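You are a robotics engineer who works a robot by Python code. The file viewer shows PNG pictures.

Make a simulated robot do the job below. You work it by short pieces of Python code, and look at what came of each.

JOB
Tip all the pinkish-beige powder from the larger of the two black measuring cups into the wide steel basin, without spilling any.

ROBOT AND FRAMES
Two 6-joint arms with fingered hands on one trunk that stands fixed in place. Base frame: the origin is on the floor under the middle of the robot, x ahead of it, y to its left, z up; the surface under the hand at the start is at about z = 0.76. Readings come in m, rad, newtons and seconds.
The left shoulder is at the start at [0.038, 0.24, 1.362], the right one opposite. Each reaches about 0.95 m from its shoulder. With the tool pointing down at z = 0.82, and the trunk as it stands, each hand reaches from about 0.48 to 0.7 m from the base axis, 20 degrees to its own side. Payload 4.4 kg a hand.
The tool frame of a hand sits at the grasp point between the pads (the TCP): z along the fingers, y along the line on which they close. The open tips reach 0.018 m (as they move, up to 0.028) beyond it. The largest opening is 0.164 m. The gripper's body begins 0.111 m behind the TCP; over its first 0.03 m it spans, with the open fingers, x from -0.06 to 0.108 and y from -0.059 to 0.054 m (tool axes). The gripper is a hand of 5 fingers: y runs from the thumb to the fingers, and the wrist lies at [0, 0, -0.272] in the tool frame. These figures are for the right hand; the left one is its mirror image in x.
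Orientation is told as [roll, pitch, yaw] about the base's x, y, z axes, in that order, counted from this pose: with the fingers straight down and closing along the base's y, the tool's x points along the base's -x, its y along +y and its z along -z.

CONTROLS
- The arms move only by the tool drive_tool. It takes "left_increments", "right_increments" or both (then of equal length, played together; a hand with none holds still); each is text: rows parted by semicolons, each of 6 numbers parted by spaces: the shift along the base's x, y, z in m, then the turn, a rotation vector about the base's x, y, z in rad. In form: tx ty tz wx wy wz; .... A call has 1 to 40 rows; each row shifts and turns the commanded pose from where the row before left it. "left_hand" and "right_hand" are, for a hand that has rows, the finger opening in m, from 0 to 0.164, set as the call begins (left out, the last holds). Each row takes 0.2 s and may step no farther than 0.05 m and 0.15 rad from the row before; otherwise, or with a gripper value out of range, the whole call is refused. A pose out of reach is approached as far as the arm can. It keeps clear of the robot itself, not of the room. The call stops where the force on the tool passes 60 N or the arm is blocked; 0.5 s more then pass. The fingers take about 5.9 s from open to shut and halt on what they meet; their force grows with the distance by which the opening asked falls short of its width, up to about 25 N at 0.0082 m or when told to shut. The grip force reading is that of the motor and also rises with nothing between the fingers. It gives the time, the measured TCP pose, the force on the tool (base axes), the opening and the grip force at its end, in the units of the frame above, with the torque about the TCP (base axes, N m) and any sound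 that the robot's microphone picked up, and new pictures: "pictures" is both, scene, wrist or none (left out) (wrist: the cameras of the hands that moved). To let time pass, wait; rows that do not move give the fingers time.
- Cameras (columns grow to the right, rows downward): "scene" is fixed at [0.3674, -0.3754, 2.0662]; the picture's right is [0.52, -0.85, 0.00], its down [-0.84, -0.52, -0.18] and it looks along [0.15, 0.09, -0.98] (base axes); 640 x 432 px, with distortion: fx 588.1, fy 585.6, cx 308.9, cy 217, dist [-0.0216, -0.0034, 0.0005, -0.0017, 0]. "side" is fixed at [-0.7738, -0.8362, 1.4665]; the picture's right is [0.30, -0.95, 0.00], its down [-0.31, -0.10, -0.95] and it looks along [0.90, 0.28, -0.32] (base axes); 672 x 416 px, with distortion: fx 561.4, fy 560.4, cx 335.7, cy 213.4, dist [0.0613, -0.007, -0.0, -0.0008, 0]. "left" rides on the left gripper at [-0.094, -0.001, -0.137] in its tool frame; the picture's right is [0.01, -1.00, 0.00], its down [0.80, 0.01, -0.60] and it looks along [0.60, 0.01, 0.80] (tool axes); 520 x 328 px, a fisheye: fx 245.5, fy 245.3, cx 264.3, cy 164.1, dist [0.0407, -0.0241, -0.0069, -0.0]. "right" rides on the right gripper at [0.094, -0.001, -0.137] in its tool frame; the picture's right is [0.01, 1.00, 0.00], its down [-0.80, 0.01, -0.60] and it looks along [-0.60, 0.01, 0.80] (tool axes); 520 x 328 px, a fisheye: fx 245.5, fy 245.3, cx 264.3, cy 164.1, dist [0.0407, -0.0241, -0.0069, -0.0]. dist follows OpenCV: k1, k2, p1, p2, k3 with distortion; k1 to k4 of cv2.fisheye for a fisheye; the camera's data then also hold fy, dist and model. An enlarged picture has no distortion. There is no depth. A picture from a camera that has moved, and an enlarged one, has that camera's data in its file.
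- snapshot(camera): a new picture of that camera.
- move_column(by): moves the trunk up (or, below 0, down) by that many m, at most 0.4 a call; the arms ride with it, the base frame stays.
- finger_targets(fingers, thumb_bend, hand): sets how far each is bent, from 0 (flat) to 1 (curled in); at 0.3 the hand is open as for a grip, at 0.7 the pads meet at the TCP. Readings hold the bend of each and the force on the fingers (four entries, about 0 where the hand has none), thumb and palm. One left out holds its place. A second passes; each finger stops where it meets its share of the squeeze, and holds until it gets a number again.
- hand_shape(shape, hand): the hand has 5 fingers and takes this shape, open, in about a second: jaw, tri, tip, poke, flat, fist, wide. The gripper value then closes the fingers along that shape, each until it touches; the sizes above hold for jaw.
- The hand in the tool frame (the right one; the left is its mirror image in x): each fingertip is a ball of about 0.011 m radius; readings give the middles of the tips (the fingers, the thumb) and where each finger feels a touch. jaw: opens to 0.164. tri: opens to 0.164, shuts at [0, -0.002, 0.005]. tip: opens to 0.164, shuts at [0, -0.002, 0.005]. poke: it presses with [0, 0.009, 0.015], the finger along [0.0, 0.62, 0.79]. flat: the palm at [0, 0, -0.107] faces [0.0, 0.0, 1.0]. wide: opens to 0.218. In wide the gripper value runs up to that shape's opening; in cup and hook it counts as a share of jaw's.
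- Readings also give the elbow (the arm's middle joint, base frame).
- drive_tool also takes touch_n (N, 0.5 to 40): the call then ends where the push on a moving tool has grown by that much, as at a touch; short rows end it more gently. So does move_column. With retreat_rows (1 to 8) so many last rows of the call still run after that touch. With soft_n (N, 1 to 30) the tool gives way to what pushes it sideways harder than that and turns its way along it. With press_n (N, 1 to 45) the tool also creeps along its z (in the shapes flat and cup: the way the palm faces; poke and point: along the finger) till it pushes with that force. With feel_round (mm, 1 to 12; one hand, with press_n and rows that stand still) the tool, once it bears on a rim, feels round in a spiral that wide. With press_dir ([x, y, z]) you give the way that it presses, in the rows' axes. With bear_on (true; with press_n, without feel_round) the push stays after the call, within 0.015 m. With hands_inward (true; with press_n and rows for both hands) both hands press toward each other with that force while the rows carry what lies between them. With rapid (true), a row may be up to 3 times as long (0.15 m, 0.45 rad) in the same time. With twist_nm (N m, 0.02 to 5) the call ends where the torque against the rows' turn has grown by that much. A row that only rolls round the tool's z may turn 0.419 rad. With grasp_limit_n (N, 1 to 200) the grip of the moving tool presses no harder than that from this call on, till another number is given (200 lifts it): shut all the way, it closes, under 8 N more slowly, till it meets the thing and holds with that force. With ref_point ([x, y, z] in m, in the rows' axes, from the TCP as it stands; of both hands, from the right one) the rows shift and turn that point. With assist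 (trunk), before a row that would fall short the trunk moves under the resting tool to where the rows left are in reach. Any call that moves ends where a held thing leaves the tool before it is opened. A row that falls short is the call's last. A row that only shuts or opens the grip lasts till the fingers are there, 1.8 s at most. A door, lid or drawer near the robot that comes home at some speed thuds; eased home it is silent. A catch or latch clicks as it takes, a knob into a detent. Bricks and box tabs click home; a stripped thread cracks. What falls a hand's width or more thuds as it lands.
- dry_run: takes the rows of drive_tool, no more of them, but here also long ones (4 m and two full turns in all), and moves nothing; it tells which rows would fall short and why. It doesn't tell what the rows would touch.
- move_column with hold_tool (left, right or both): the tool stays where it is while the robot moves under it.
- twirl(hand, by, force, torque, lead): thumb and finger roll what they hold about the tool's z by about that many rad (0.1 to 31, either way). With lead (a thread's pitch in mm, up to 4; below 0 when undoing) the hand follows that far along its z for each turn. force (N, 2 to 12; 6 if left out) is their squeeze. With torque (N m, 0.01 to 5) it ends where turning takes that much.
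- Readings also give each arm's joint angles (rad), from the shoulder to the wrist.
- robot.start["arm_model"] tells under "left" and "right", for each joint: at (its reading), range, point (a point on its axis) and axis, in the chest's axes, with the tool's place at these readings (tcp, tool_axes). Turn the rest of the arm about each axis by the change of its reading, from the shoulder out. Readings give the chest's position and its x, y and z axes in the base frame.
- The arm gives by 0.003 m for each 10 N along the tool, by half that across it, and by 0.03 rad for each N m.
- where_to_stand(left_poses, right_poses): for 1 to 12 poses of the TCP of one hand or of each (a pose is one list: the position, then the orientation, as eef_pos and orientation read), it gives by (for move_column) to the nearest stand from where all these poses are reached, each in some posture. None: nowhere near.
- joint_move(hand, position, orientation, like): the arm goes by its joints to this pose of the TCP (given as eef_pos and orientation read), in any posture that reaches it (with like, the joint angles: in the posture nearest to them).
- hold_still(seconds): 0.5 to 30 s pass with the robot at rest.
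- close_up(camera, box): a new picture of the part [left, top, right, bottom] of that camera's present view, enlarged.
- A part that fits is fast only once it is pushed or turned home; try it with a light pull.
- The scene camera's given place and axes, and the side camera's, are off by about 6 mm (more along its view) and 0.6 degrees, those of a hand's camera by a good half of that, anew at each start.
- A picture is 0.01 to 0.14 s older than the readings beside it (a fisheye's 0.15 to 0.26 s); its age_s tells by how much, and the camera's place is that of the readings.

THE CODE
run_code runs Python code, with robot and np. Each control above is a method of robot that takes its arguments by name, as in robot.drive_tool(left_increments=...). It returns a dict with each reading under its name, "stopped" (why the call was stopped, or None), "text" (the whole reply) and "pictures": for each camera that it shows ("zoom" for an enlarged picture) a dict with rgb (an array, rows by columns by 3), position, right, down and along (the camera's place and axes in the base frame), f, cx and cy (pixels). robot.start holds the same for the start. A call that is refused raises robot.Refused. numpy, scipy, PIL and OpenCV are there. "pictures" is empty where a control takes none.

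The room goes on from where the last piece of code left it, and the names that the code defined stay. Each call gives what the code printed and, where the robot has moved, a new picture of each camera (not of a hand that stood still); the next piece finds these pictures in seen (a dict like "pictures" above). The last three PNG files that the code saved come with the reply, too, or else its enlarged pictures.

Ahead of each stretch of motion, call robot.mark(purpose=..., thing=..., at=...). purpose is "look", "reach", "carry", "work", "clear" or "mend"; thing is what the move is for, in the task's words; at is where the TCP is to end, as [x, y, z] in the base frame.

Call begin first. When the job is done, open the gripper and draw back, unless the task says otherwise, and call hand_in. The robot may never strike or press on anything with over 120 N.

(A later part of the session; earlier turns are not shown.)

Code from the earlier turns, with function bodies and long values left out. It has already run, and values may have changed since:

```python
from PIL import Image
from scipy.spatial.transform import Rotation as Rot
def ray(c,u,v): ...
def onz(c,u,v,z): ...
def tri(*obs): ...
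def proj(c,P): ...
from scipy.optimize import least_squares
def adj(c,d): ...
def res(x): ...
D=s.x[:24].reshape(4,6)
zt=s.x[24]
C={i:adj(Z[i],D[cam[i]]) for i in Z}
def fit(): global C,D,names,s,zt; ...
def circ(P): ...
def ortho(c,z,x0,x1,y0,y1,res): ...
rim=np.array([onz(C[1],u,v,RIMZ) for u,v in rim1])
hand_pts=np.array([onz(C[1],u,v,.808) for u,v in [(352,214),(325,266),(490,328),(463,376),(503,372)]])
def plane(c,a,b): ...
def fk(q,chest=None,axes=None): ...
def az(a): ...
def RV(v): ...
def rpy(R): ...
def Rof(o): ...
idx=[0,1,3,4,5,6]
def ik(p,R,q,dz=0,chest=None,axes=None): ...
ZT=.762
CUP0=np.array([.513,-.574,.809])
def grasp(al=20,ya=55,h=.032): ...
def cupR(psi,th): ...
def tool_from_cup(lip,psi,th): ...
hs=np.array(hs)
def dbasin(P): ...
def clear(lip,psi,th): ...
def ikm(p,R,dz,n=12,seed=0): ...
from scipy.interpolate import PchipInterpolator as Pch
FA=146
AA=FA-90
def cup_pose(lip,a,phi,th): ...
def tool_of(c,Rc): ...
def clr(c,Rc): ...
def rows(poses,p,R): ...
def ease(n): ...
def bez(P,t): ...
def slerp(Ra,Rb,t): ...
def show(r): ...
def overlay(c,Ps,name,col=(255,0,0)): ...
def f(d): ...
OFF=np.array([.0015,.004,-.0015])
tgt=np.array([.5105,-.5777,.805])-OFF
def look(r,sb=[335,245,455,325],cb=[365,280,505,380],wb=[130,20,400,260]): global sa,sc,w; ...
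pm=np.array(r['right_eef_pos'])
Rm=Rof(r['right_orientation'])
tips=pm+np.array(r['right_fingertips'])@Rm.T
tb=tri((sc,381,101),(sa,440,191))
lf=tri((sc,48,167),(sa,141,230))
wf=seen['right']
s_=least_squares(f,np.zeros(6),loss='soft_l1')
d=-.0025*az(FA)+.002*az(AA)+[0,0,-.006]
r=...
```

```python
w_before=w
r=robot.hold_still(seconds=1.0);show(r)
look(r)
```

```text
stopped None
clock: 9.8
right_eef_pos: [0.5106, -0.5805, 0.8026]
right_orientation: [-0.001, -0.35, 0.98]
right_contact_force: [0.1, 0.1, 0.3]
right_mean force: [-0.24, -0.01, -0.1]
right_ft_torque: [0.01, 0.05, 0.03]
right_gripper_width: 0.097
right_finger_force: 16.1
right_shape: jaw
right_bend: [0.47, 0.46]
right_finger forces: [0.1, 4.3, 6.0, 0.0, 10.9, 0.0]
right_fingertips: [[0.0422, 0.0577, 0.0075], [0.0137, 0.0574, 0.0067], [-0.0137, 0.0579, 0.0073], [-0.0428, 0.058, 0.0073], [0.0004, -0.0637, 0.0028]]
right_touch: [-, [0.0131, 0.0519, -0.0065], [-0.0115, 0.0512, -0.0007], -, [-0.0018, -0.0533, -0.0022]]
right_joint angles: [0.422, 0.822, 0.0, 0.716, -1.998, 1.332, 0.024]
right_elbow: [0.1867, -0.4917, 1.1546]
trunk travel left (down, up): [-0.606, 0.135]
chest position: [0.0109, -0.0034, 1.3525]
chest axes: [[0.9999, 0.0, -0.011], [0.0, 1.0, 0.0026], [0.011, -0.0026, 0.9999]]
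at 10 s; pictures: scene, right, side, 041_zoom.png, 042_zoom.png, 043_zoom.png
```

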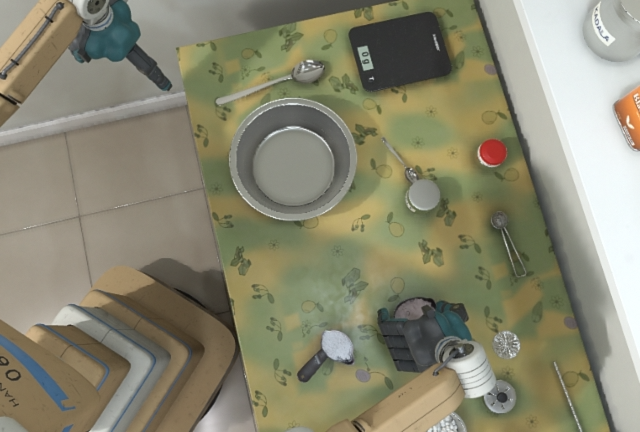

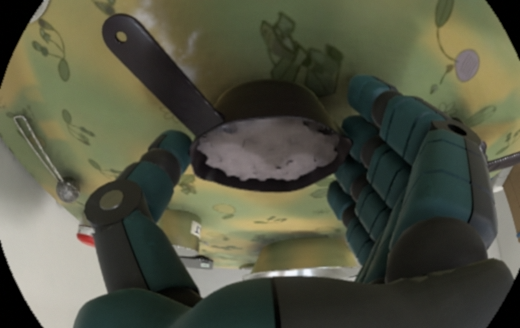

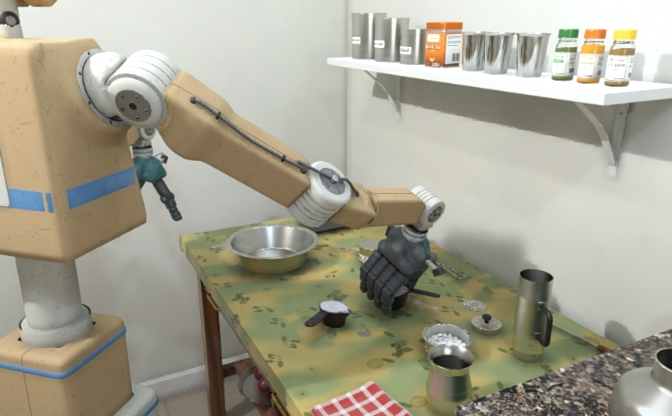

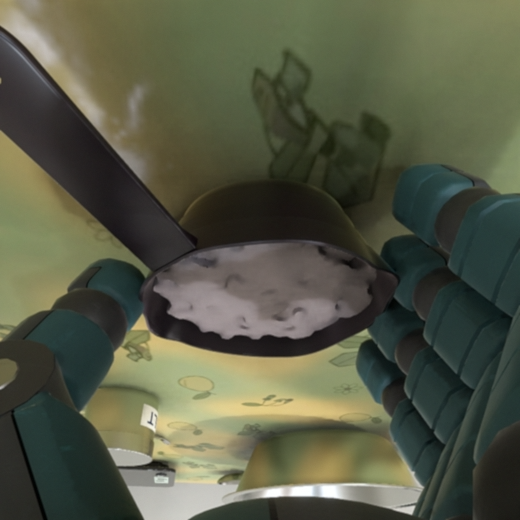

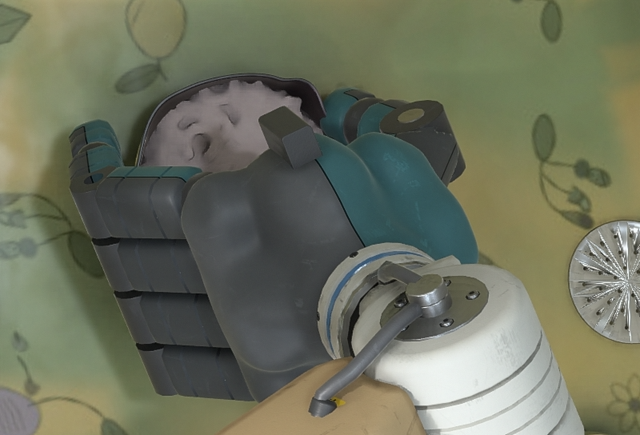

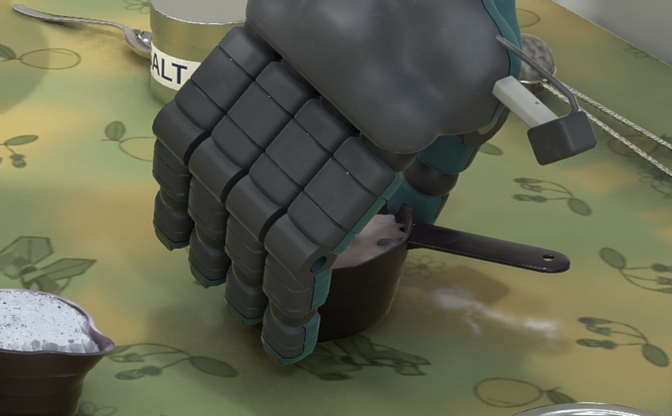

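```python
w_grip=w;PGm=np.array(r['right_eef_pos']);RGm=Rof(r['right_orientation'])
robot.mark(purpose='carry',thing='larger black measuring cup',at=[.64,-.195,.897])
r=robot.drive_tool(right_increments=rows([(PGm+np.array([.003*t,.01*t,.055])*t,RGm) for t in ease(7)],PGm,RGm)[0],grasp_limit_n=21);show(r)
look(r,sb=[335,230,455,320])
```

```text
stopped None
clock: 11.6
right_eef_pos: [0.514, -0.5702, 0.8591]
right_orientation: [-0.001, -0.348, 0.979]
right_contact_force: [0.5, -0.3, -1.4]
right_ft_torque: [0.0, 0.0, -0.01]
right_gripper_width: 0.0933
right_finger_force: 20.5
right_shape: jaw
right_bend: [0.48, 0.47]
right_finger forces: [0.0, 8.5, 11.3, 0.1, 20.8, 0.1]
right_fingertips: [[0.0437, 0.0564, 0.007], [0.0142, 0.056, 0.0071], [-0.014, 0.0562, 0.007], [-0.0432, 0.0556, 0.0063], [0.0006, -0.0625, 0.0032]]
right_touch: [-, [0.0135, 0.0507, -0.0068], [-0.0111, 0.0496, -0.001], -, [-0.0022, -0.0525, -0.002]]
right_joint angles: [0.36, 0.89, 0.0, 0.956, -1.958, 1.426, 0.192]
right_elbow: [0.1597, -0.5073, 1.162]
right joints allow a turn about the tool's z of: [2.793, -3.142]
trunk travel left (down, up): [-0.606, 0.135]
chest position: [0.0108, -0.0035, 1.3525]
chest axes: [[0.9999, 0.0, -0.0109], [0.0, 1.0, 0.0027], [0.0109, -0.0027, 0.9999]]
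at 12 s; pictures: scene, right, side, 046_zoom.png, 047_zoom.png, 048_zoom.png
```

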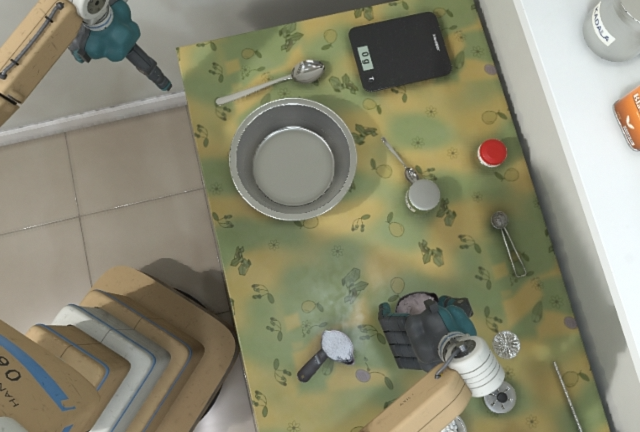

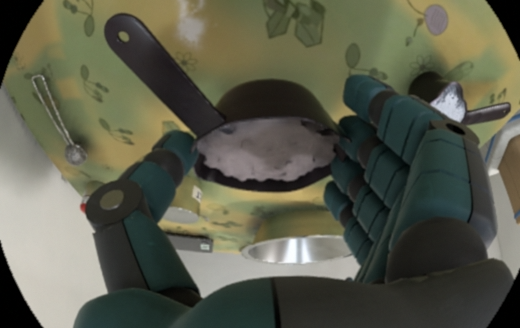

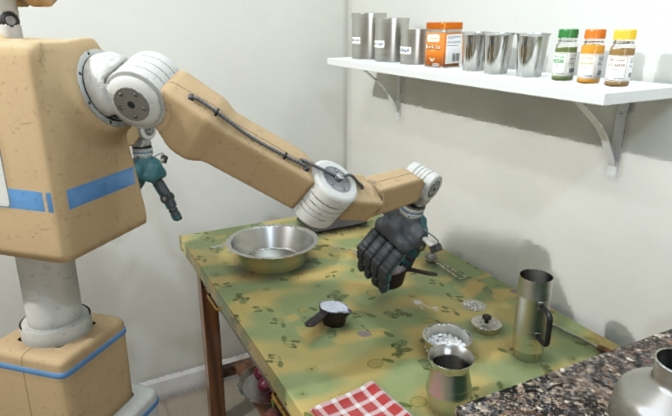

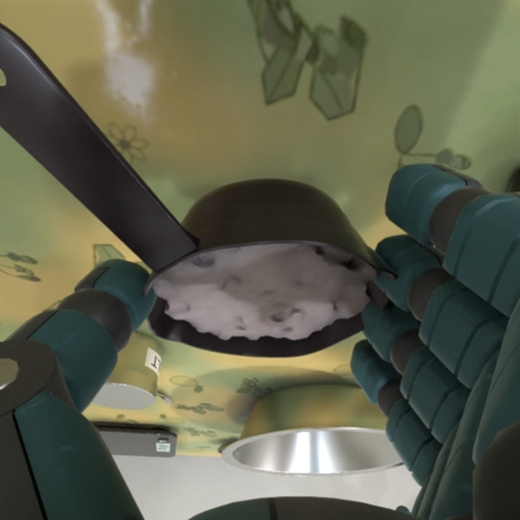

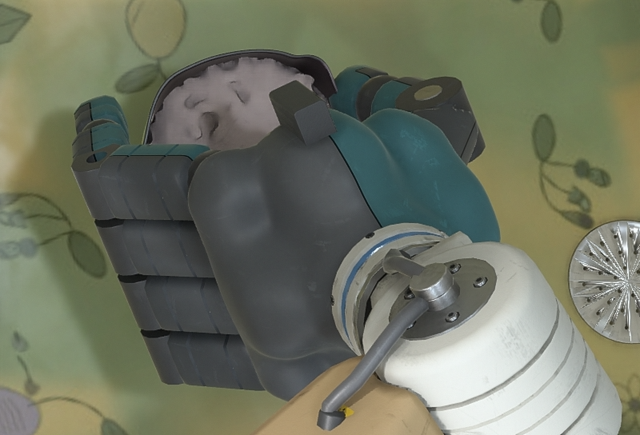

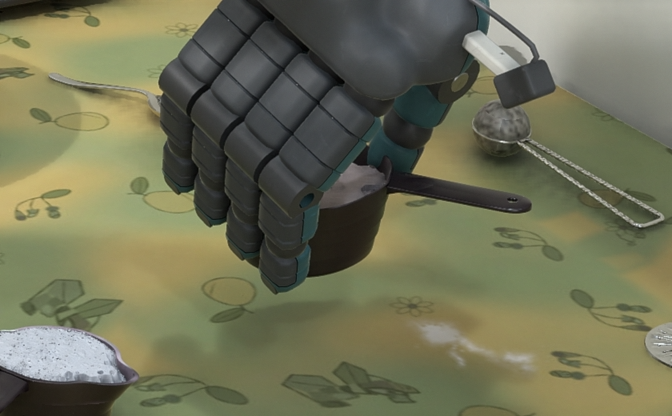

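```python
pm=np.array(r['right_eef_pos']);Rm=Rof(r['right_orientation'])
for uv in[(270,92),(300,82),(333,135),(305,140)]:
    o,d_=ray(sc,*uv);o=Rm.T@(o-pm-OFF);d_=Rm.T@d_;print('box',o-d_*o[1]/d_[1])
PG=PGm+OFF;RG=RGm.copy()
KEY=np.array([[0,48,80,.675,-.225,.908],[10,22,68,.68,-.205,.896],[20,-12,52,.68,-.198,.88],[30,-46,33,.675,-.193,.864],[42,-67,19,.67,-.183,.85],[60,-76,14,.666,-.172,.838],[80,-91,14,.664,-.167,.838],[100,-110,14,.662,-.165,.862],[115,-120,13,.66,-.165,.894],[130,-127,12,.658,-.165,.93],[145,-131,11,.652,-.165,.972]])
sched=Pch(KEY[:,0],KEY[:,1:])
def pour_pose(th):
    a,phi,*lip=sched(th);c,Rc=cup_pose(lip,a,phi,th);p,R=tool_of(c,Rc);return p-OFF,R
def check(poses,r,every=1):
    q=np.array(r['right_joint angles'])
    for i,(p,R) in enumerate(poses):
        q,e,P=ik(p,R,q,chest=np.array(r['chest position']),axes=r['chest axes'])
        Rc=R@RG.T;c=p+OFF-Rc@(PG-CUP0)
        if i%every==0 or i==len(poses)-1:print(i,round(np.degrees(np.arccos(min(1,Rc[2,2])))),np.round(c,3),np.round(q[idx],2),round(e,3),np.round(clr(c,Rc),3))
def resample(dense,n,wrot=.3,ramp=.2,w=None):
    L=np.r_[0,np.cumsum([np.hypot(np.linalg.norm(b[0]-a[0]),wrot*np.linalg.norm(Rot.from_matrix(b[1]@a[1].T).as_rotvec()))*(1 if w is None else w[i]) for i,(a,b) in enumerate(zip(dense,dense[1:]))])]
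    t=(np.arange(n)+.5)/n;v=np.minimum(1,np.minimum(t,1-t)/ramp);S=np.cumsum(v)/v.sum()*L[-1];out=[]
    for s_ in S:
        i=min(np.searchsorted(L,s_)-1,len(dense)-2);u=(s_-L[i])/(L[i+1]-L[i])
        out.append((dense[i][0]*(1-u)+dense[i+1][0]*u,slerp(dense[i][1],dense[i+1][1],u)))
    return out
pA,RA=pour_pose(0)
dense=[(bez([pm,pm+[.012,.04,.055],pA+[-.035,-.12,.012],pA],t),slerp(Rm,RA,t**3)) for t in np.linspace(0,1,50)]+[pour_pose(t) for t in np.linspace(.5,30,60)]
carry=resample(dense,36,wrot=.22,ramp=.15)
check(carry,r,2);print(rows(carry,pm,Rm)[1:])
rest=[pour_pose(t) for t in np.arange(35,146,5)]
check(carry[::4]+rest,r,2)
print(robot.dry_run(right_increments=rows(carry[2::3]+rest,pm,Rm)[0])['text'])
```

```text
box [-0.0621  0.     -0.1016]
box [-0.0849  0.     -0.1603]
box [-0.0664  0.     -0.1792]
box [-0.0476  0.     -0.1295]
0 0 [ 0.517 -0.562  0.867] [ 0.39  0.88  0.91 -1.97  1.43  0.17] 0.0 [0.057 0.052]
2 0 [ 0.521 -0.549  0.879] [ 0.37  0.88  0.99 -1.97  1.45  0.23] 0.0 [0.069 0.064]
4 0 [ 0.532 -0.516  0.894] [ 0.36  0.86  1.11 -2.    1.48  0.35] 0.0 [0.084 0.079]
6 0 [ 0.549 -0.469  0.905] [ 0.38  0.81  1.22 -2.06  1.52  0.47] 0.0 [0.095 0.09 ]
8 0 [ 0.565 -0.422  0.911] [ 0.4   0.73  1.3  -2.15  1.56  0.57] 0.0 [0.101 0.095]
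10 0 [ 0.582 -0.374  0.914] [ 0.44  0.63  1.34 -2.24  1.59  0.65] 0.0 [0.056 0.066]
12 0 [ 0.598 -0.326  0.915] [ 0.48  0.53  1.37 -2.35  1.62  0.72] 0.0 [0.033 0.049]
14 0 [ 0.614 -0.279  0.913] [ 0.52  0.42  1.37 -2.46  1.63  0.78] 0.0 [0.032 0.033]
16 0 [ 0.629 -0.231  0.911] [ 0.56  0.32  1.35 -2.57  1.63  0.84] 0.0 [0.032 0.024]
18 2 [ 0.64  -0.195  0.907] [ 0.6   0.24  1.31 -2.65  1.62  0.97] 0.0 [0.051 0.031]
20 6 [ 0.646 -0.182  0.906] [ 0.62  0.21  1.27 -2.68  1.61  1.19] 0.0 [0.059 0.038]
22 11 [ 0.651 -0.173  0.903] [ 0.64  0.19  1.23 -2.7   1.61  1.42] 0.0 [0.059 0.042]
24 15 [ 0.655 -0.167  0.9  ] [ 0.66  0.17  1.2  -2.73  1.6   1.65] 0.0 [0.056 0.044]
26 18 [ 0.66  -0.163  0.897] [ 0.68  0.16  1.17 -2.74  1.58  1.87] 0.0 [0.055 0.046]
28 22 [ 0.664 -0.159  0.893] [ 0.7   0.15  1.12 -2.75  1.57  2.1 ] 0.0 [0.056 0.047]
30 25 [ 0.666 -0.157  0.89 ] [ 0.73  0.15  1.07 -2.75  1.56  2.32] 0.0 [0.059 0.046]
32 28 [ 0.667 -0.156  0.888] [ 0.75  0.15  1.03 -2.73  1.56  2.48] 0.0 [0.058 0.046]
34 30 [ 0.668 -0.156  0.886] [ 0.76  0.16  1.01 -2.71  1.55  2.56] 0.0 [0.057 0.046]
35 30 [ 0.668 -0.156  0.886] [ 0.76  0.16  1.   -2.71  1.55  2.57] 0.0 [0.057 0.047]
(np.float64(0.025337983467562167), np.float64(0.11470701788146377))
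0 0 [ 0.517 -0.562  0.867] [ 0.39  0.88  0.91 -1.97  1.43  0.17] 0.0 [0.057 0.052]
2 0 [ 0.565 -0.422  0.911] [ 0.4   0.73  1.3  -2.15  1.56  0.57] 0.0 [0.101 0.095]
4 0 [ 0.629 -0.231  0.911] [ 0.56  0.32  1.35 -2.57  1.63  0.84] 0.0 [0.032 0.024]
6 15 [ 0.655 -0.167  0.9  ] [ 0.66  0.17  1.2  -2.73  1.6   1.65] 0.0 [0.056 0.044]
8 28 [ 0.667 -0.156  0.888] [ 0.75  0.15  1.03 -2.73  1.56  2.48] 0.0 [0.058 0.046]
10 40 [ 0.668 -0.151  0.88 ] [ 0.81  0.2   0.86 -2.55  1.51  2.84] 0.0 [0.054 0.047]
12 50 [ 0.667 -0.149  0.877] [ 0.83  0.25  0.73 -2.34  1.46  2.85] 0.0 [0.049 0.044]
14 60 [ 0.666 -0.15   0.876] [ 0.84  0.3   0.6  -2.12  1.41  2.79] 0.0 [0.048 0.042]
16 70 [ 0.667 -0.154  0.879] [ 0.76  0.33  0.63 -1.91  1.35  2.8 ] 0.0 [0.052 0.043]
18 80 [ 0.666 -0.16   0.881] [ 0.64  0.35  0.72 -1.7   1.25  2.81] 0.0 [0.055 0.039]
20 90 [ 0.663 -0.166  0.89 ] [ 0.49  0.35  0.88 -1.5   1.11  2.83] 0.0 [0.063 0.027]
22 100 [ 0.658 -0.171  0.905] [ 0.35  0.32  1.01 -1.3   0.95  2.76] 0.0 [0.077 0.021]
24 110 [ 0.651 -0.176  0.924] [ 0.27  0.29  1.05 -1.05  0.88  2.6 ] 0.0 [0.088 0.02 ]
26 120 [ 0.644 -0.18   0.944] [ 0.24  0.25  1.03 -0.8   0.9   2.39] 0.0 [0.103 0.022]
28 130 [ 0.637 -0.184  0.964] [ 0.24  0.21  0.96 -0.57  1.    2.19] 0.0 [0.122 0.022]
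30 140 [ 0.628 -0.186  0.986] [ 0.28  0.18  0.84 -0.4   1.16  2.06] 0.0 [0.144 0.022]
31 145 [ 0.624 -0.187  0.997] [ 0.31  0.17  0.78 -0.34  1.26  2.02] 0.0 [0.156 0.022]
every row is in reach
right fingertips at the last pose, as now bent (base frame): [[0.632, -0.243, 1.052], [0.648, -0.237, 1.028], [0.663, -0.232, 1.005], [0.679, -0.226, 0.982], [0.595, -0.133, 1.001]]
at 12 s; pictures: scene, side
```

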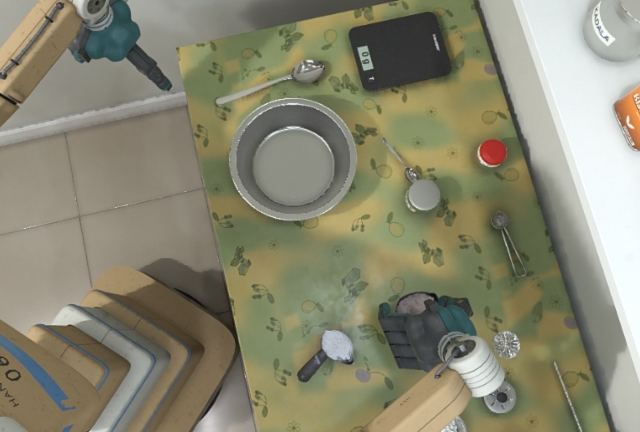

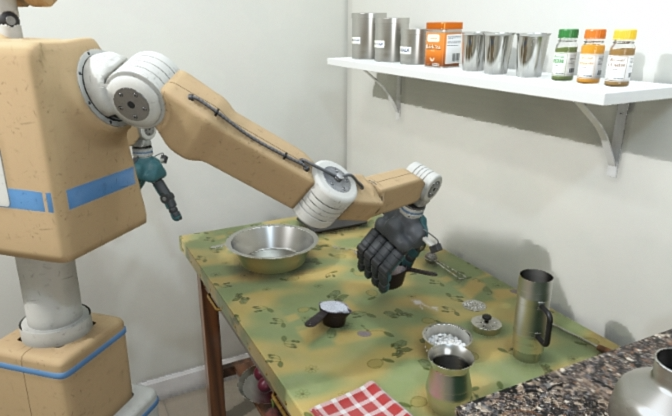

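```python
robot.mark(purpose='carry',thing='larger black measuring cup',at=carry[-1][0].round(3).tolist())
r=robot.drive_tool(right_increments=rows(carry,pm,Rm)[0]);show(r);print(carry[-1][0],rpy(carry[-1][1]))
def lookb(r): look(r,sb=[195,165,375,290],cb=[190,85,410,245])
lookb(r)
```

```text
stopped None
clock: 19.1
right_eef_pos: [0.664, -0.1539, 0.8816]
right_orientation: [0.271, 0.096, -0.834]
right_contact_force: [0.0, -0.5, -2.7]
right_ft_torque: [0.0, 0.02, 0.02]
right_gripper_width: 0.0916
right_finger_force: 21.1
right_shape: jaw
right_bend: [0.49, 0.47]
right_finger forces: [0.0, 11.1, 12.5, 0.1, 22.6, 0.0]
right_fingertips: [[0.0427, 0.0553, 0.0066], [0.0139, 0.0547, 0.0065], [-0.0135, 0.0551, 0.0065], [-0.0427, 0.0549, 0.0057], [0.0006, -0.0625, 0.0032]]
right_touch: [-, [0.0122, 0.0489, -0.0046], [-0.012, 0.0491, -0.0006], -, [-0.0021, -0.0534, -0.0022]]
right_joint angles: [0.738, 0.154, 0.0, 1.059, -2.721, 1.58, 2.58]
right_elbow: [0.2905, -0.2623, 1.1158]
right joints allow a turn about the tool's z of: [0.349, -5.585]
trunk travel left (down, up): [-0.606, 0.135]
chest position: [0.0125, -0.0009, 1.3533]
chest axes: [[0.9999, 0.0, -0.0122], [0.0, 1.0, -0.0002], [0.0122, 0.0002, 0.9999]]
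[ 0.6633 -0.1546  0.8816] [ 0.2773  0.0964 -0.8365]
at 19 s; pictures: scene, right, side, 053_zoom.png, 054_zoom.png, 055_zoom.png
```

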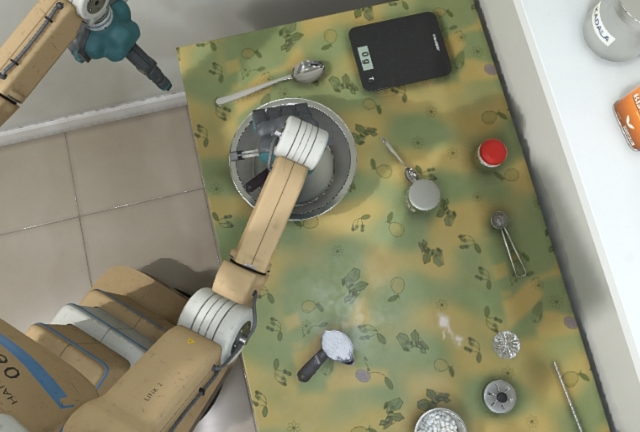

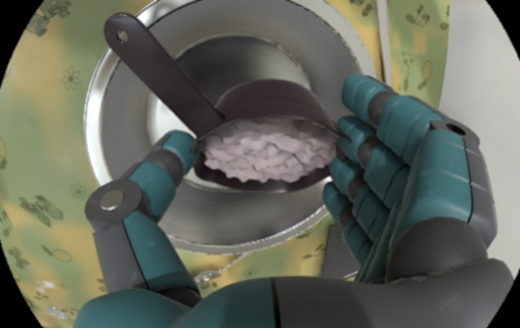

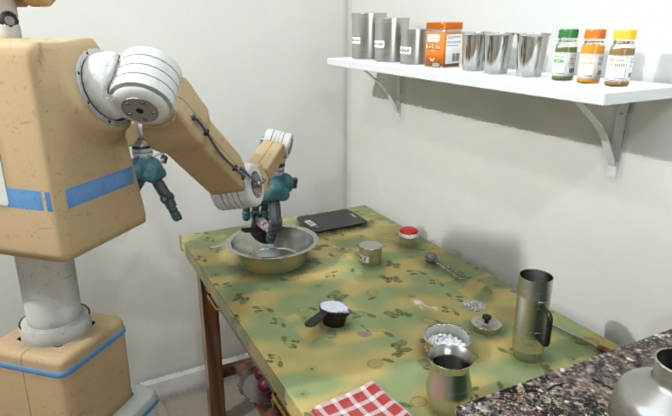

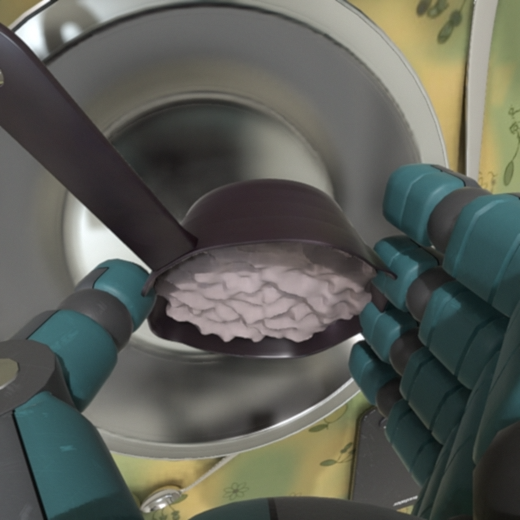

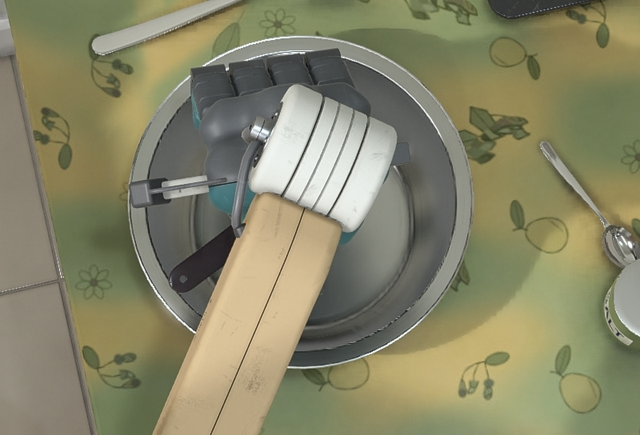

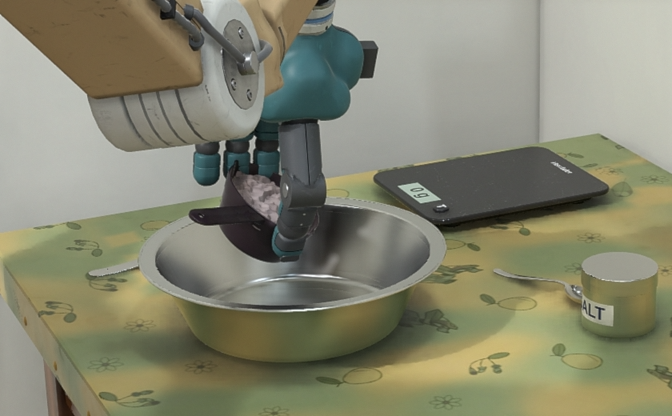

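```python
pm=np.array(r['right_eef_pos']);Rm=Rof(r['right_orientation'])
b=tri((sc,409,154),(sa,374,55));bt=Rm.T@(b[0]-pm-OFF);print(b,bt)
hs=np.r_[hs,[[bt[0]+.008,0,-.13,.014],[bt[0]+.008,0,-.165,.014]]]
pc,Rc_=carry[-1]
dense=[pour_pose(t) for t in np.linspace(30,90,121)]
pour1=resample(dense,32,ramp=.1)
check(pour1,r,4);print(rows(pour1,pc,Rc_)[1:])
mc=min(min(clr(p+OFF-(R@RG.T)@(PG-CUP0),R@RG.T)) for p,R in pour1);assert mc>.015
robot.mark(purpose='work',thing='pinkish-beige powder into the wide steel basin',at=pour1[-1][0].round(3).tolist())
r=robot.drive_tool(right_increments=rows(pour1,pc,Rc_)[0]);show(r);print(pour1[-1][0],rpy(pour1[-1][1]))
lookb(r)
```

```text
(array([ 0.6938, -0.2474,  1.0179]), [0.0003, 0.0003]) [-0.0776 -0.0038 -0.1525]
0 30 [ 0.668 -0.156  0.886] [ 0.75  0.16  1.01 -2.7   1.55  2.58] 0.0 [0.057 0.047]
4 34 [ 0.668 -0.154  0.883] [ 0.78  0.18  0.95 -2.64  1.54  2.71] 0.0 [0.056 0.047]
8 40 [ 0.668 -0.151  0.88 ] [ 0.8   0.2   0.86 -2.54  1.51  2.84] 0.0 [0.054 0.047]
12 50 [ 0.667 -0.149  0.877] [ 0.82  0.25  0.74 -2.33  1.46  2.85] 0.0 [0.049 0.044]
16 61 [ 0.666 -0.15   0.876] [ 0.83  0.3   0.61 -2.1   1.41  2.79] 0.0 [0.048 0.042]
20 70 [ 0.667 -0.154  0.879] [ 0.75  0.33  0.64 -1.91  1.35  2.8 ] 0.0 [0.052 0.043]
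24 79 [ 0.666 -0.159  0.881] [ 0.65  0.35  0.71 -1.72  1.27  2.81] 0.0 [0.055 0.042]
28 87 [ 0.664 -0.164  0.886] [ 0.53  0.35  0.83 -1.55  1.16  2.82] 0.0 [0.06  0.028]
31 90 [ 0.663 -0.166  0.89 ] [ 0.48  0.35  0.88 -1.5   1.11  2.82] 0.0 [0.063 0.025]
(np.float64(0.002788560531351014), np.float64(0.0501927348522321))
stopped None
clock: 26.7
right_eef_pos: [0.6645, -0.1618, 0.895]
right_orientation: [0.625, 1.144, -1.412]
right_contact_force: [0.4, -0.8, -0.8]
right_ft_torque: [0.0, 0.03, -0.03]
right_gripper_width: 0.0915
right_finger_force: 21.3
right_shape: jaw
right_bend: [0.49, 0.47]
right_finger forces: [0.1, 11.0, 12.3, 0.1, 22.2, 0.1]
right_fingertips: [[0.0427, 0.0553, 0.0066], [0.0139, 0.0547, 0.0065], [-0.0135, 0.0551, 0.0065], [-0.0427, 0.0549, 0.0057], [0.0006, -0.0625, 0.0032]]
right_touch: [-, [0.012, 0.0486, -0.004], [-0.012, 0.0483, -0.0014], -, [-0.0025, -0.0529, -0.0024]]
right_joint angles: [0.466, 0.351, 0.0, 0.925, -1.52, 1.11, 2.854]
right_elbow: [0.2161, -0.3503, 1.0733]
right joints allow a turn about the tool's z of: [0.175, -5.76]
trunk travel left (down, up): [-0.606, 0.135]
chest position: [0.0122, -0.0003, 1.3534]
chest axes: [[0.9999, 0.0, -0.0115], [0.0, 1.0, 0.0006], [0.0115, -0.0006, 0.9999]]
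[ 0.6637 -0.1619  0.8939] [ 0.633   1.1454 -1.411 ]
at 27 s; pictures: scene, right, side, 058_zoom.png, 059_zoom.png, 060_zoom.png
```

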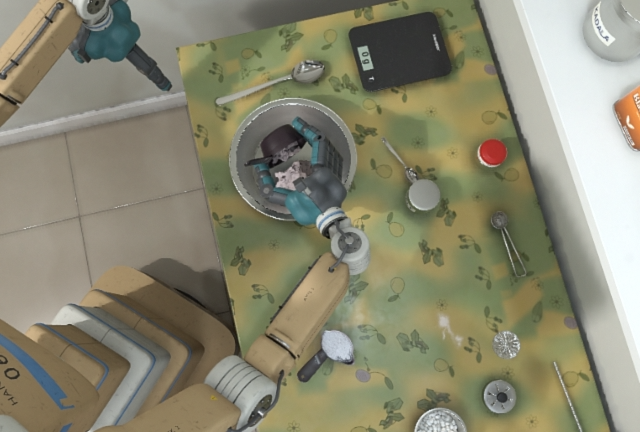

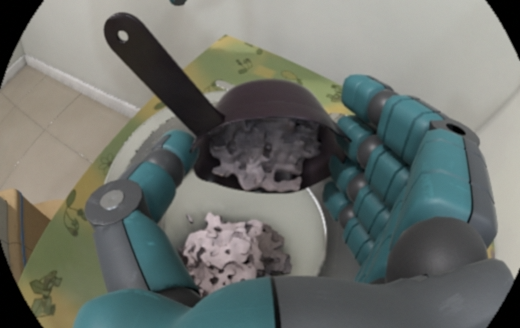

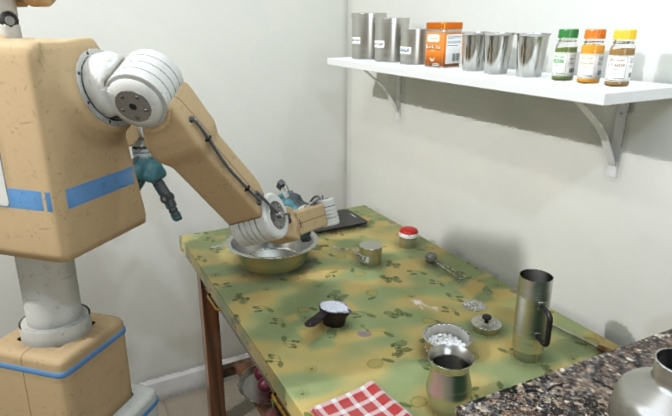

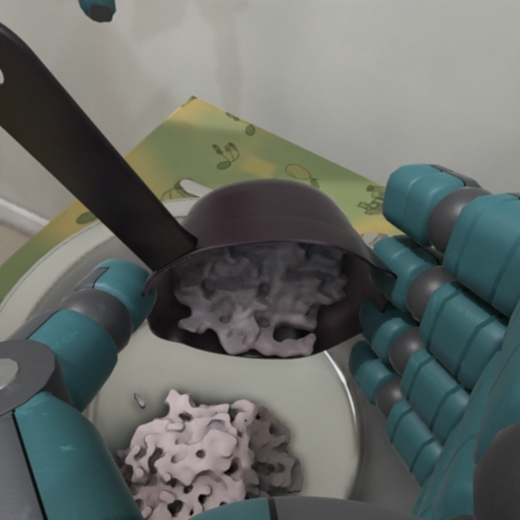

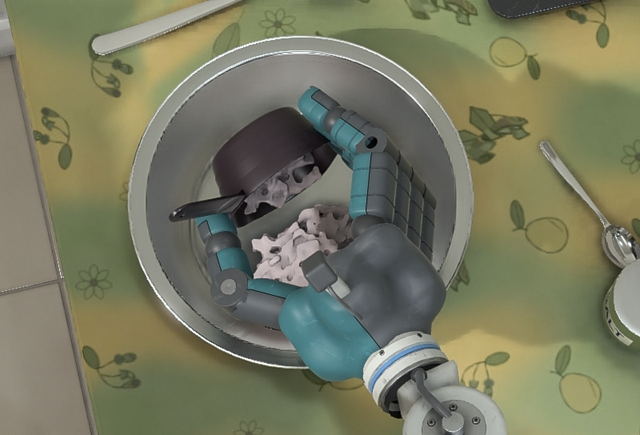

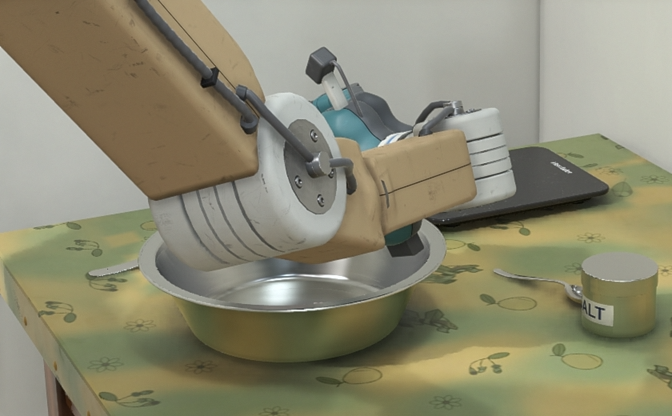

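```python
k90=np.r_[90,sched(90)]
KEY=np.r_[KEY[:7],[k90],[[100,-111,14,.667,-.162,.868],[115,-122,13,.671,-.158,.903],[130,-130,12,.671,-.157,.94],[145,-134,11,.664,-.16,.978]]]
sched=Pch(KEY[:,0],KEY[:,1:])
check([pour_pose(t) for t in np.arange(90,146,5)],r)
pc,Rc_=pour1[-1]
pour2=resample([pour_pose(t) for t in np.linspace(90,128,77)],22,ramp=.12)
print(robot.dry_run(right_increments=rows(pour2+[pour_pose(137),pour_pose(145)],pc,Rc_)[0])['text'])
```

```text
0 90 [ 0.663 -0.166  0.89 ] [ 0.48  0.35  0.87 -1.5   1.11  2.82] 0.0 [0.063 0.025]
1 95 [ 0.663 -0.167  0.9  ] [ 0.41  0.34  0.96 -1.41  1.02  2.82] 0.0 [0.071 0.023]
2 100 [ 0.663 -0.168  0.911] [ 0.34  0.32  1.04 -1.31  0.93  2.79] 0.0 [0.082 0.023]
3 105 [ 0.662 -0.169  0.922] [ 0.3   0.3   1.07 -1.2   0.87  2.72] 0.0 [0.089 0.022]
4 110 [ 0.66  -0.17   0.932] [ 0.27  0.28  1.08 -1.07  0.83  2.62] 0.0 [0.096 0.021]
5 115 [ 0.658 -0.171  0.943] [ 0.25  0.25  1.08 -0.94  0.82  2.51] 0.0 [0.105 0.021]
6 120 [ 0.655 -0.172  0.953] [ 0.23  0.23  1.07 -0.8   0.83  2.39] 0.0 [0.113 0.022]
7 125 [ 0.652 -0.173  0.964] [ 0.23  0.21  1.05 -0.67  0.86  2.27] 0.0 [0.123 0.018]
8 130 [ 0.649 -0.174  0.974] [ 0.24  0.18  1.01 -0.56  0.92  2.16] 0.0 [0.133 0.014]
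9 135 [ 0.645 -0.176  0.984] [ 0.25  0.17  0.95 -0.46  1.    2.08] 0.0 [0.143 0.012]
10 140 [ 0.64  -0.178  0.994] [ 0.28  0.15  0.88 -0.38  1.1   2.01] 0.0 [0.154 0.012]
11 145 [ 0.634 -0.181  1.003] [ 0.31  0.14  0.8  -0.31  1.21  1.97] 0.0 [0.164 0.013]
every row is in reach
right fingertips at the last pose, as now bent (base frame): [[0.639, -0.237, 1.057], [0.655, -0.232, 1.034], [0.671, -0.227, 1.011], [0.687, -0.222, 0.987], [0.609, -0.125, 1.007]]
at 27 s; pictures: scene, side
```

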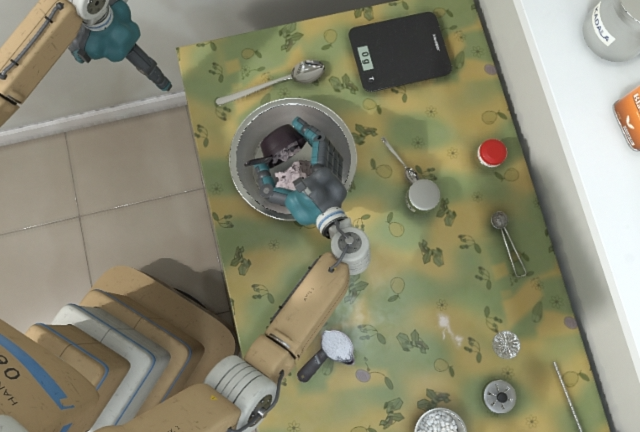

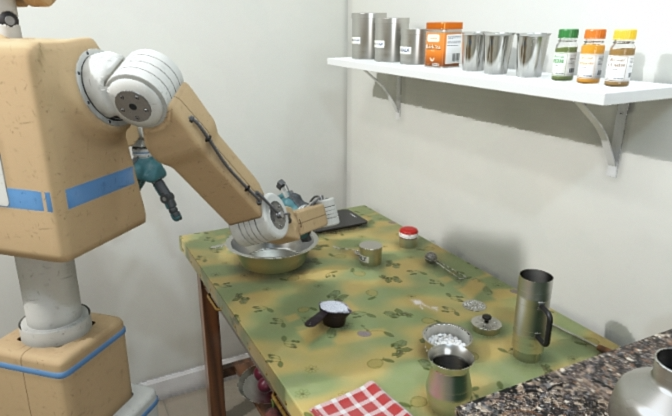

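```python
pour2=resample([pour_pose(t) for t in np.linspace(90,122,65)],20,ramp=.12)
robot.mark(purpose='work',thing='pinkish-beige powder into the wide steel basin',at=pour2[-1][0].round(3).tolist())
r=robot.drive_tool(right_increments=rows(pour2,pc,Rc_)[0]);show(r);print(pour2[-1][0],rpy(pour2[-1][1]))
lookb(r)
```

```text
stopped None
clock: 31.3
right_eef_pos: [0.6552, -0.1732, 0.9638]
right_orientation: [2.414, 1.292, -0.097]
right_contact_force: [0.8, 0.4, -0.6]
right_ft_torque: [-0.01, 0.01, -0.01]
right_gripper_width: 0.0915
right_finger_force: 20.8
right_shape: jaw
right_bend: [0.49, 0.47]
right_finger forces: [0.0, 10.8, 12.4, 0.0, 22.2, 0.0]
right_fingertips: [[0.0427, 0.0553, 0.0066], [0.0139, 0.0547, 0.0065], [-0.0135, 0.0551, 0.0065], [-0.0427, 0.0549, 0.0057], [0.0006, -0.0625, 0.0032]]
right_touch: [-, [0.0121, 0.0481, -0.0041], [-0.0119, 0.0492, -0.0006], -, [-0.0015, -0.0526, -0.0028]]
right_joint angles: [0.215, 0.218, 0.0, 1.103, -0.78, 0.829, 2.37]
right_elbow: [0.1304, -0.3133, 1.0225]
right joints allow a turn about the tool's z of: [0.524, -5.236]
trunk travel left (down, up): [-0.606, 0.135]
chest position: [0.0106, -0.0005, 1.3541]
chest axes: [[0.9999, 0.0, -0.0109], [0.0, 1.0, 0.0004], [0.0109, -0.0004, 0.9999]]
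[ 0.6553 -0.1722  0.9651] [ 2.4248  1.2831 -0.0938]
at 33 s; pictures: scene, right, side, 065_zoom.png, 066_zoom.png, 067_zoom.png
```

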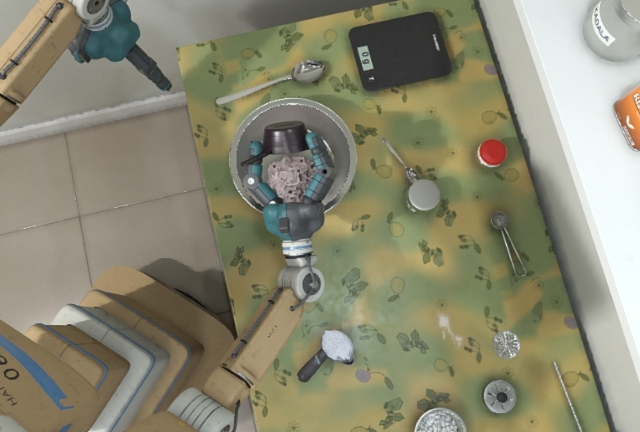

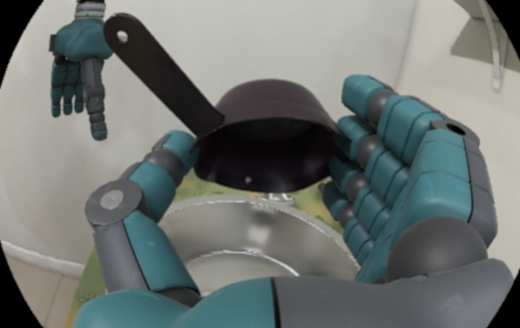

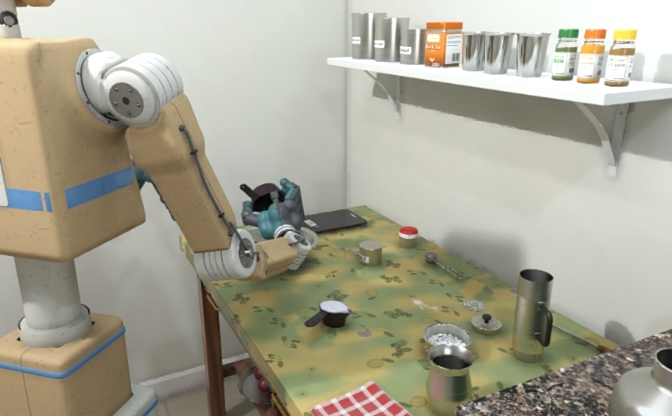

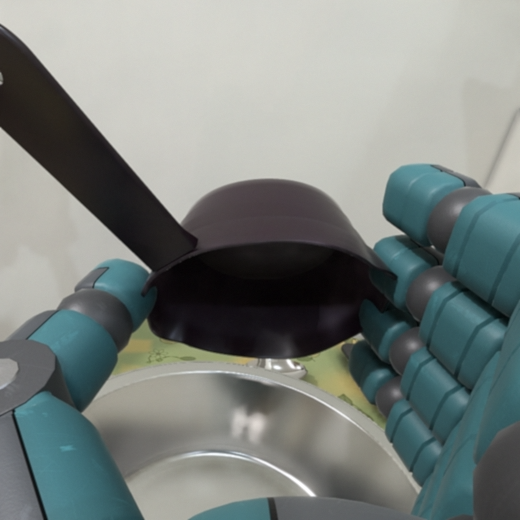

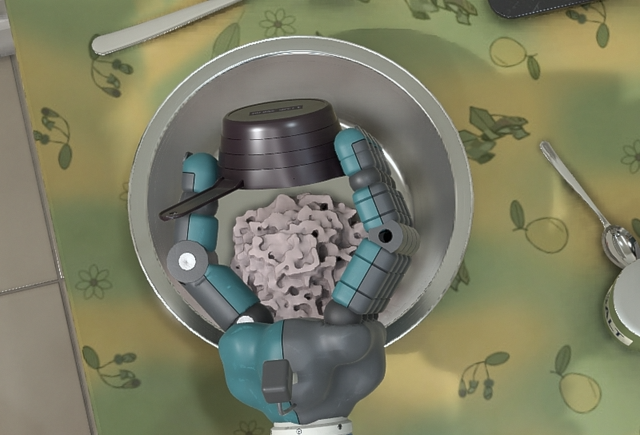

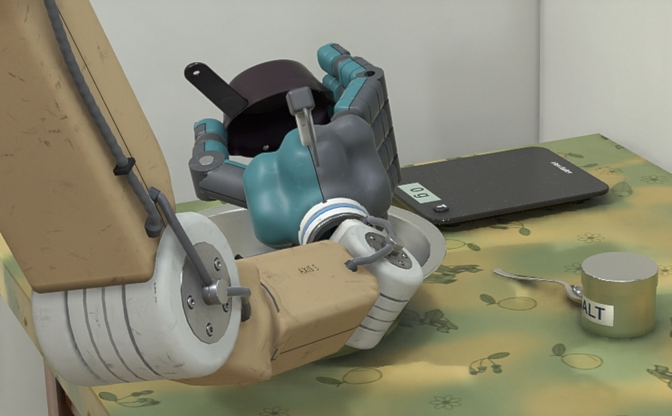

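```python
def bright(c,name,g=.5): Image.fromarray((255*(c['rgb']/255.)**g).astype(np.uint8)).save(name)
bright(robot.close_up(camera='right',box=[185,90,345,215])['pictures']['zoom'],'a.png')
bright(robot.close_up(camera='side',box=[220,165,332,235])['pictures']['zoom'],'b.png')
bright(robot.snapshot(camera='left')['pictures']['left'],'c.png',.8)
```

```text
at 33 s; pictures: a.png, b.png, c.png
```

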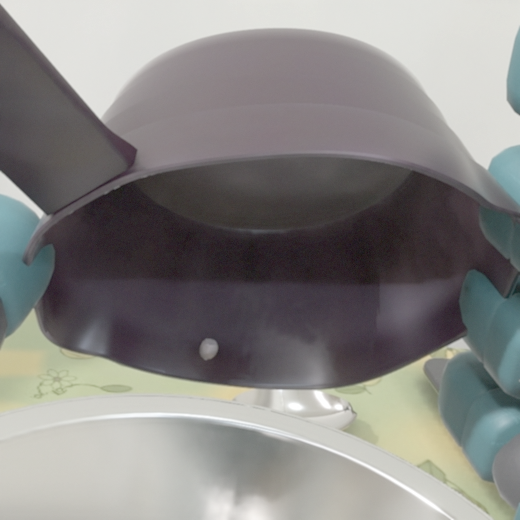

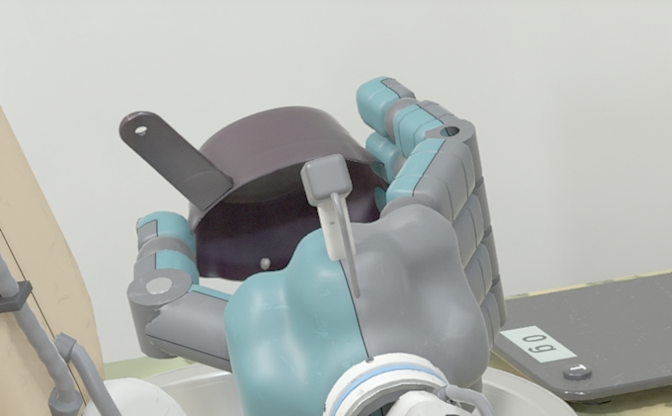

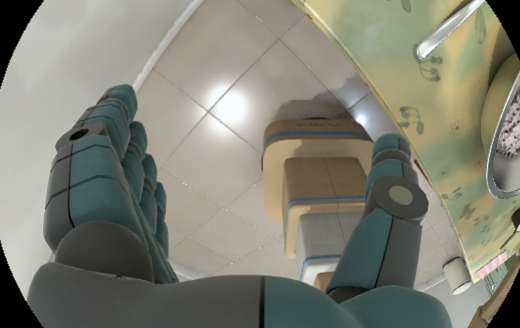

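```python
r=robot.hold_still(seconds=2.0);show(r)
bright(robot.close_up(camera='right',box=[185,90,345,215])['pictures']['zoom'],'a.png')
bright(robot.close_up(camera='side',box=[220,165,332,235])['pictures']['zoom'],'b.png')
bright(robot.close_up(camera='scene',box=[220,105,370,235])['pictures']['zoom'],'c.png',1)
```

```text
stopped None
clock: 34.7
right_eef_pos: [0.6552, -0.1733, 0.9638]
right_orientation: [2.414, 1.292, -0.099]
right_contact_force: [0.2, 0.4, 0.0]
right_mean force: [0.2, -0.02, -0.35]
right_ft_torque: [-0.03, 0.03, 0.01]
right_gripper_width: 0.0915
right_finger_force: 21.1
right_shape: jaw
right_bend: [0.49, 0.47]
right_finger forces: [0.0, 10.9, 12.5, 0.0, 22.2, 0.0]
right_fingertips: [[0.0427, 0.0553, 0.0066], [0.0139, 0.0547, 0.0065], [-0.0135, 0.0551, 0.0065], [-0.0427, 0.0549, 0.0057], [0.0006, -0.0625, 0.0032]]
right_touch: [-, [0.0115, 0.0489, -0.0035], [-0.0118, 0.0489, -0.0017], -, [-0.0019, -0.0531, -0.0031]]
right_joint angles: [0.215, 0.218, 0.0, 1.103, -0.78, 0.827, 2.37]
right_elbow: [0.1304, -0.3133, 1.0225]
trunk travel left (down, up): [-0.606, 0.135]
chest position: [0.0105, -0.0005, 1.3541]
chest axes: [[0.9999, 0.0, -0.0109], [0.0, 1.0, 0.0004], [0.0109, -0.0004, 0.9999]]
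at 35 s; pictures: scene, side, a.png, b.png, c.png
```

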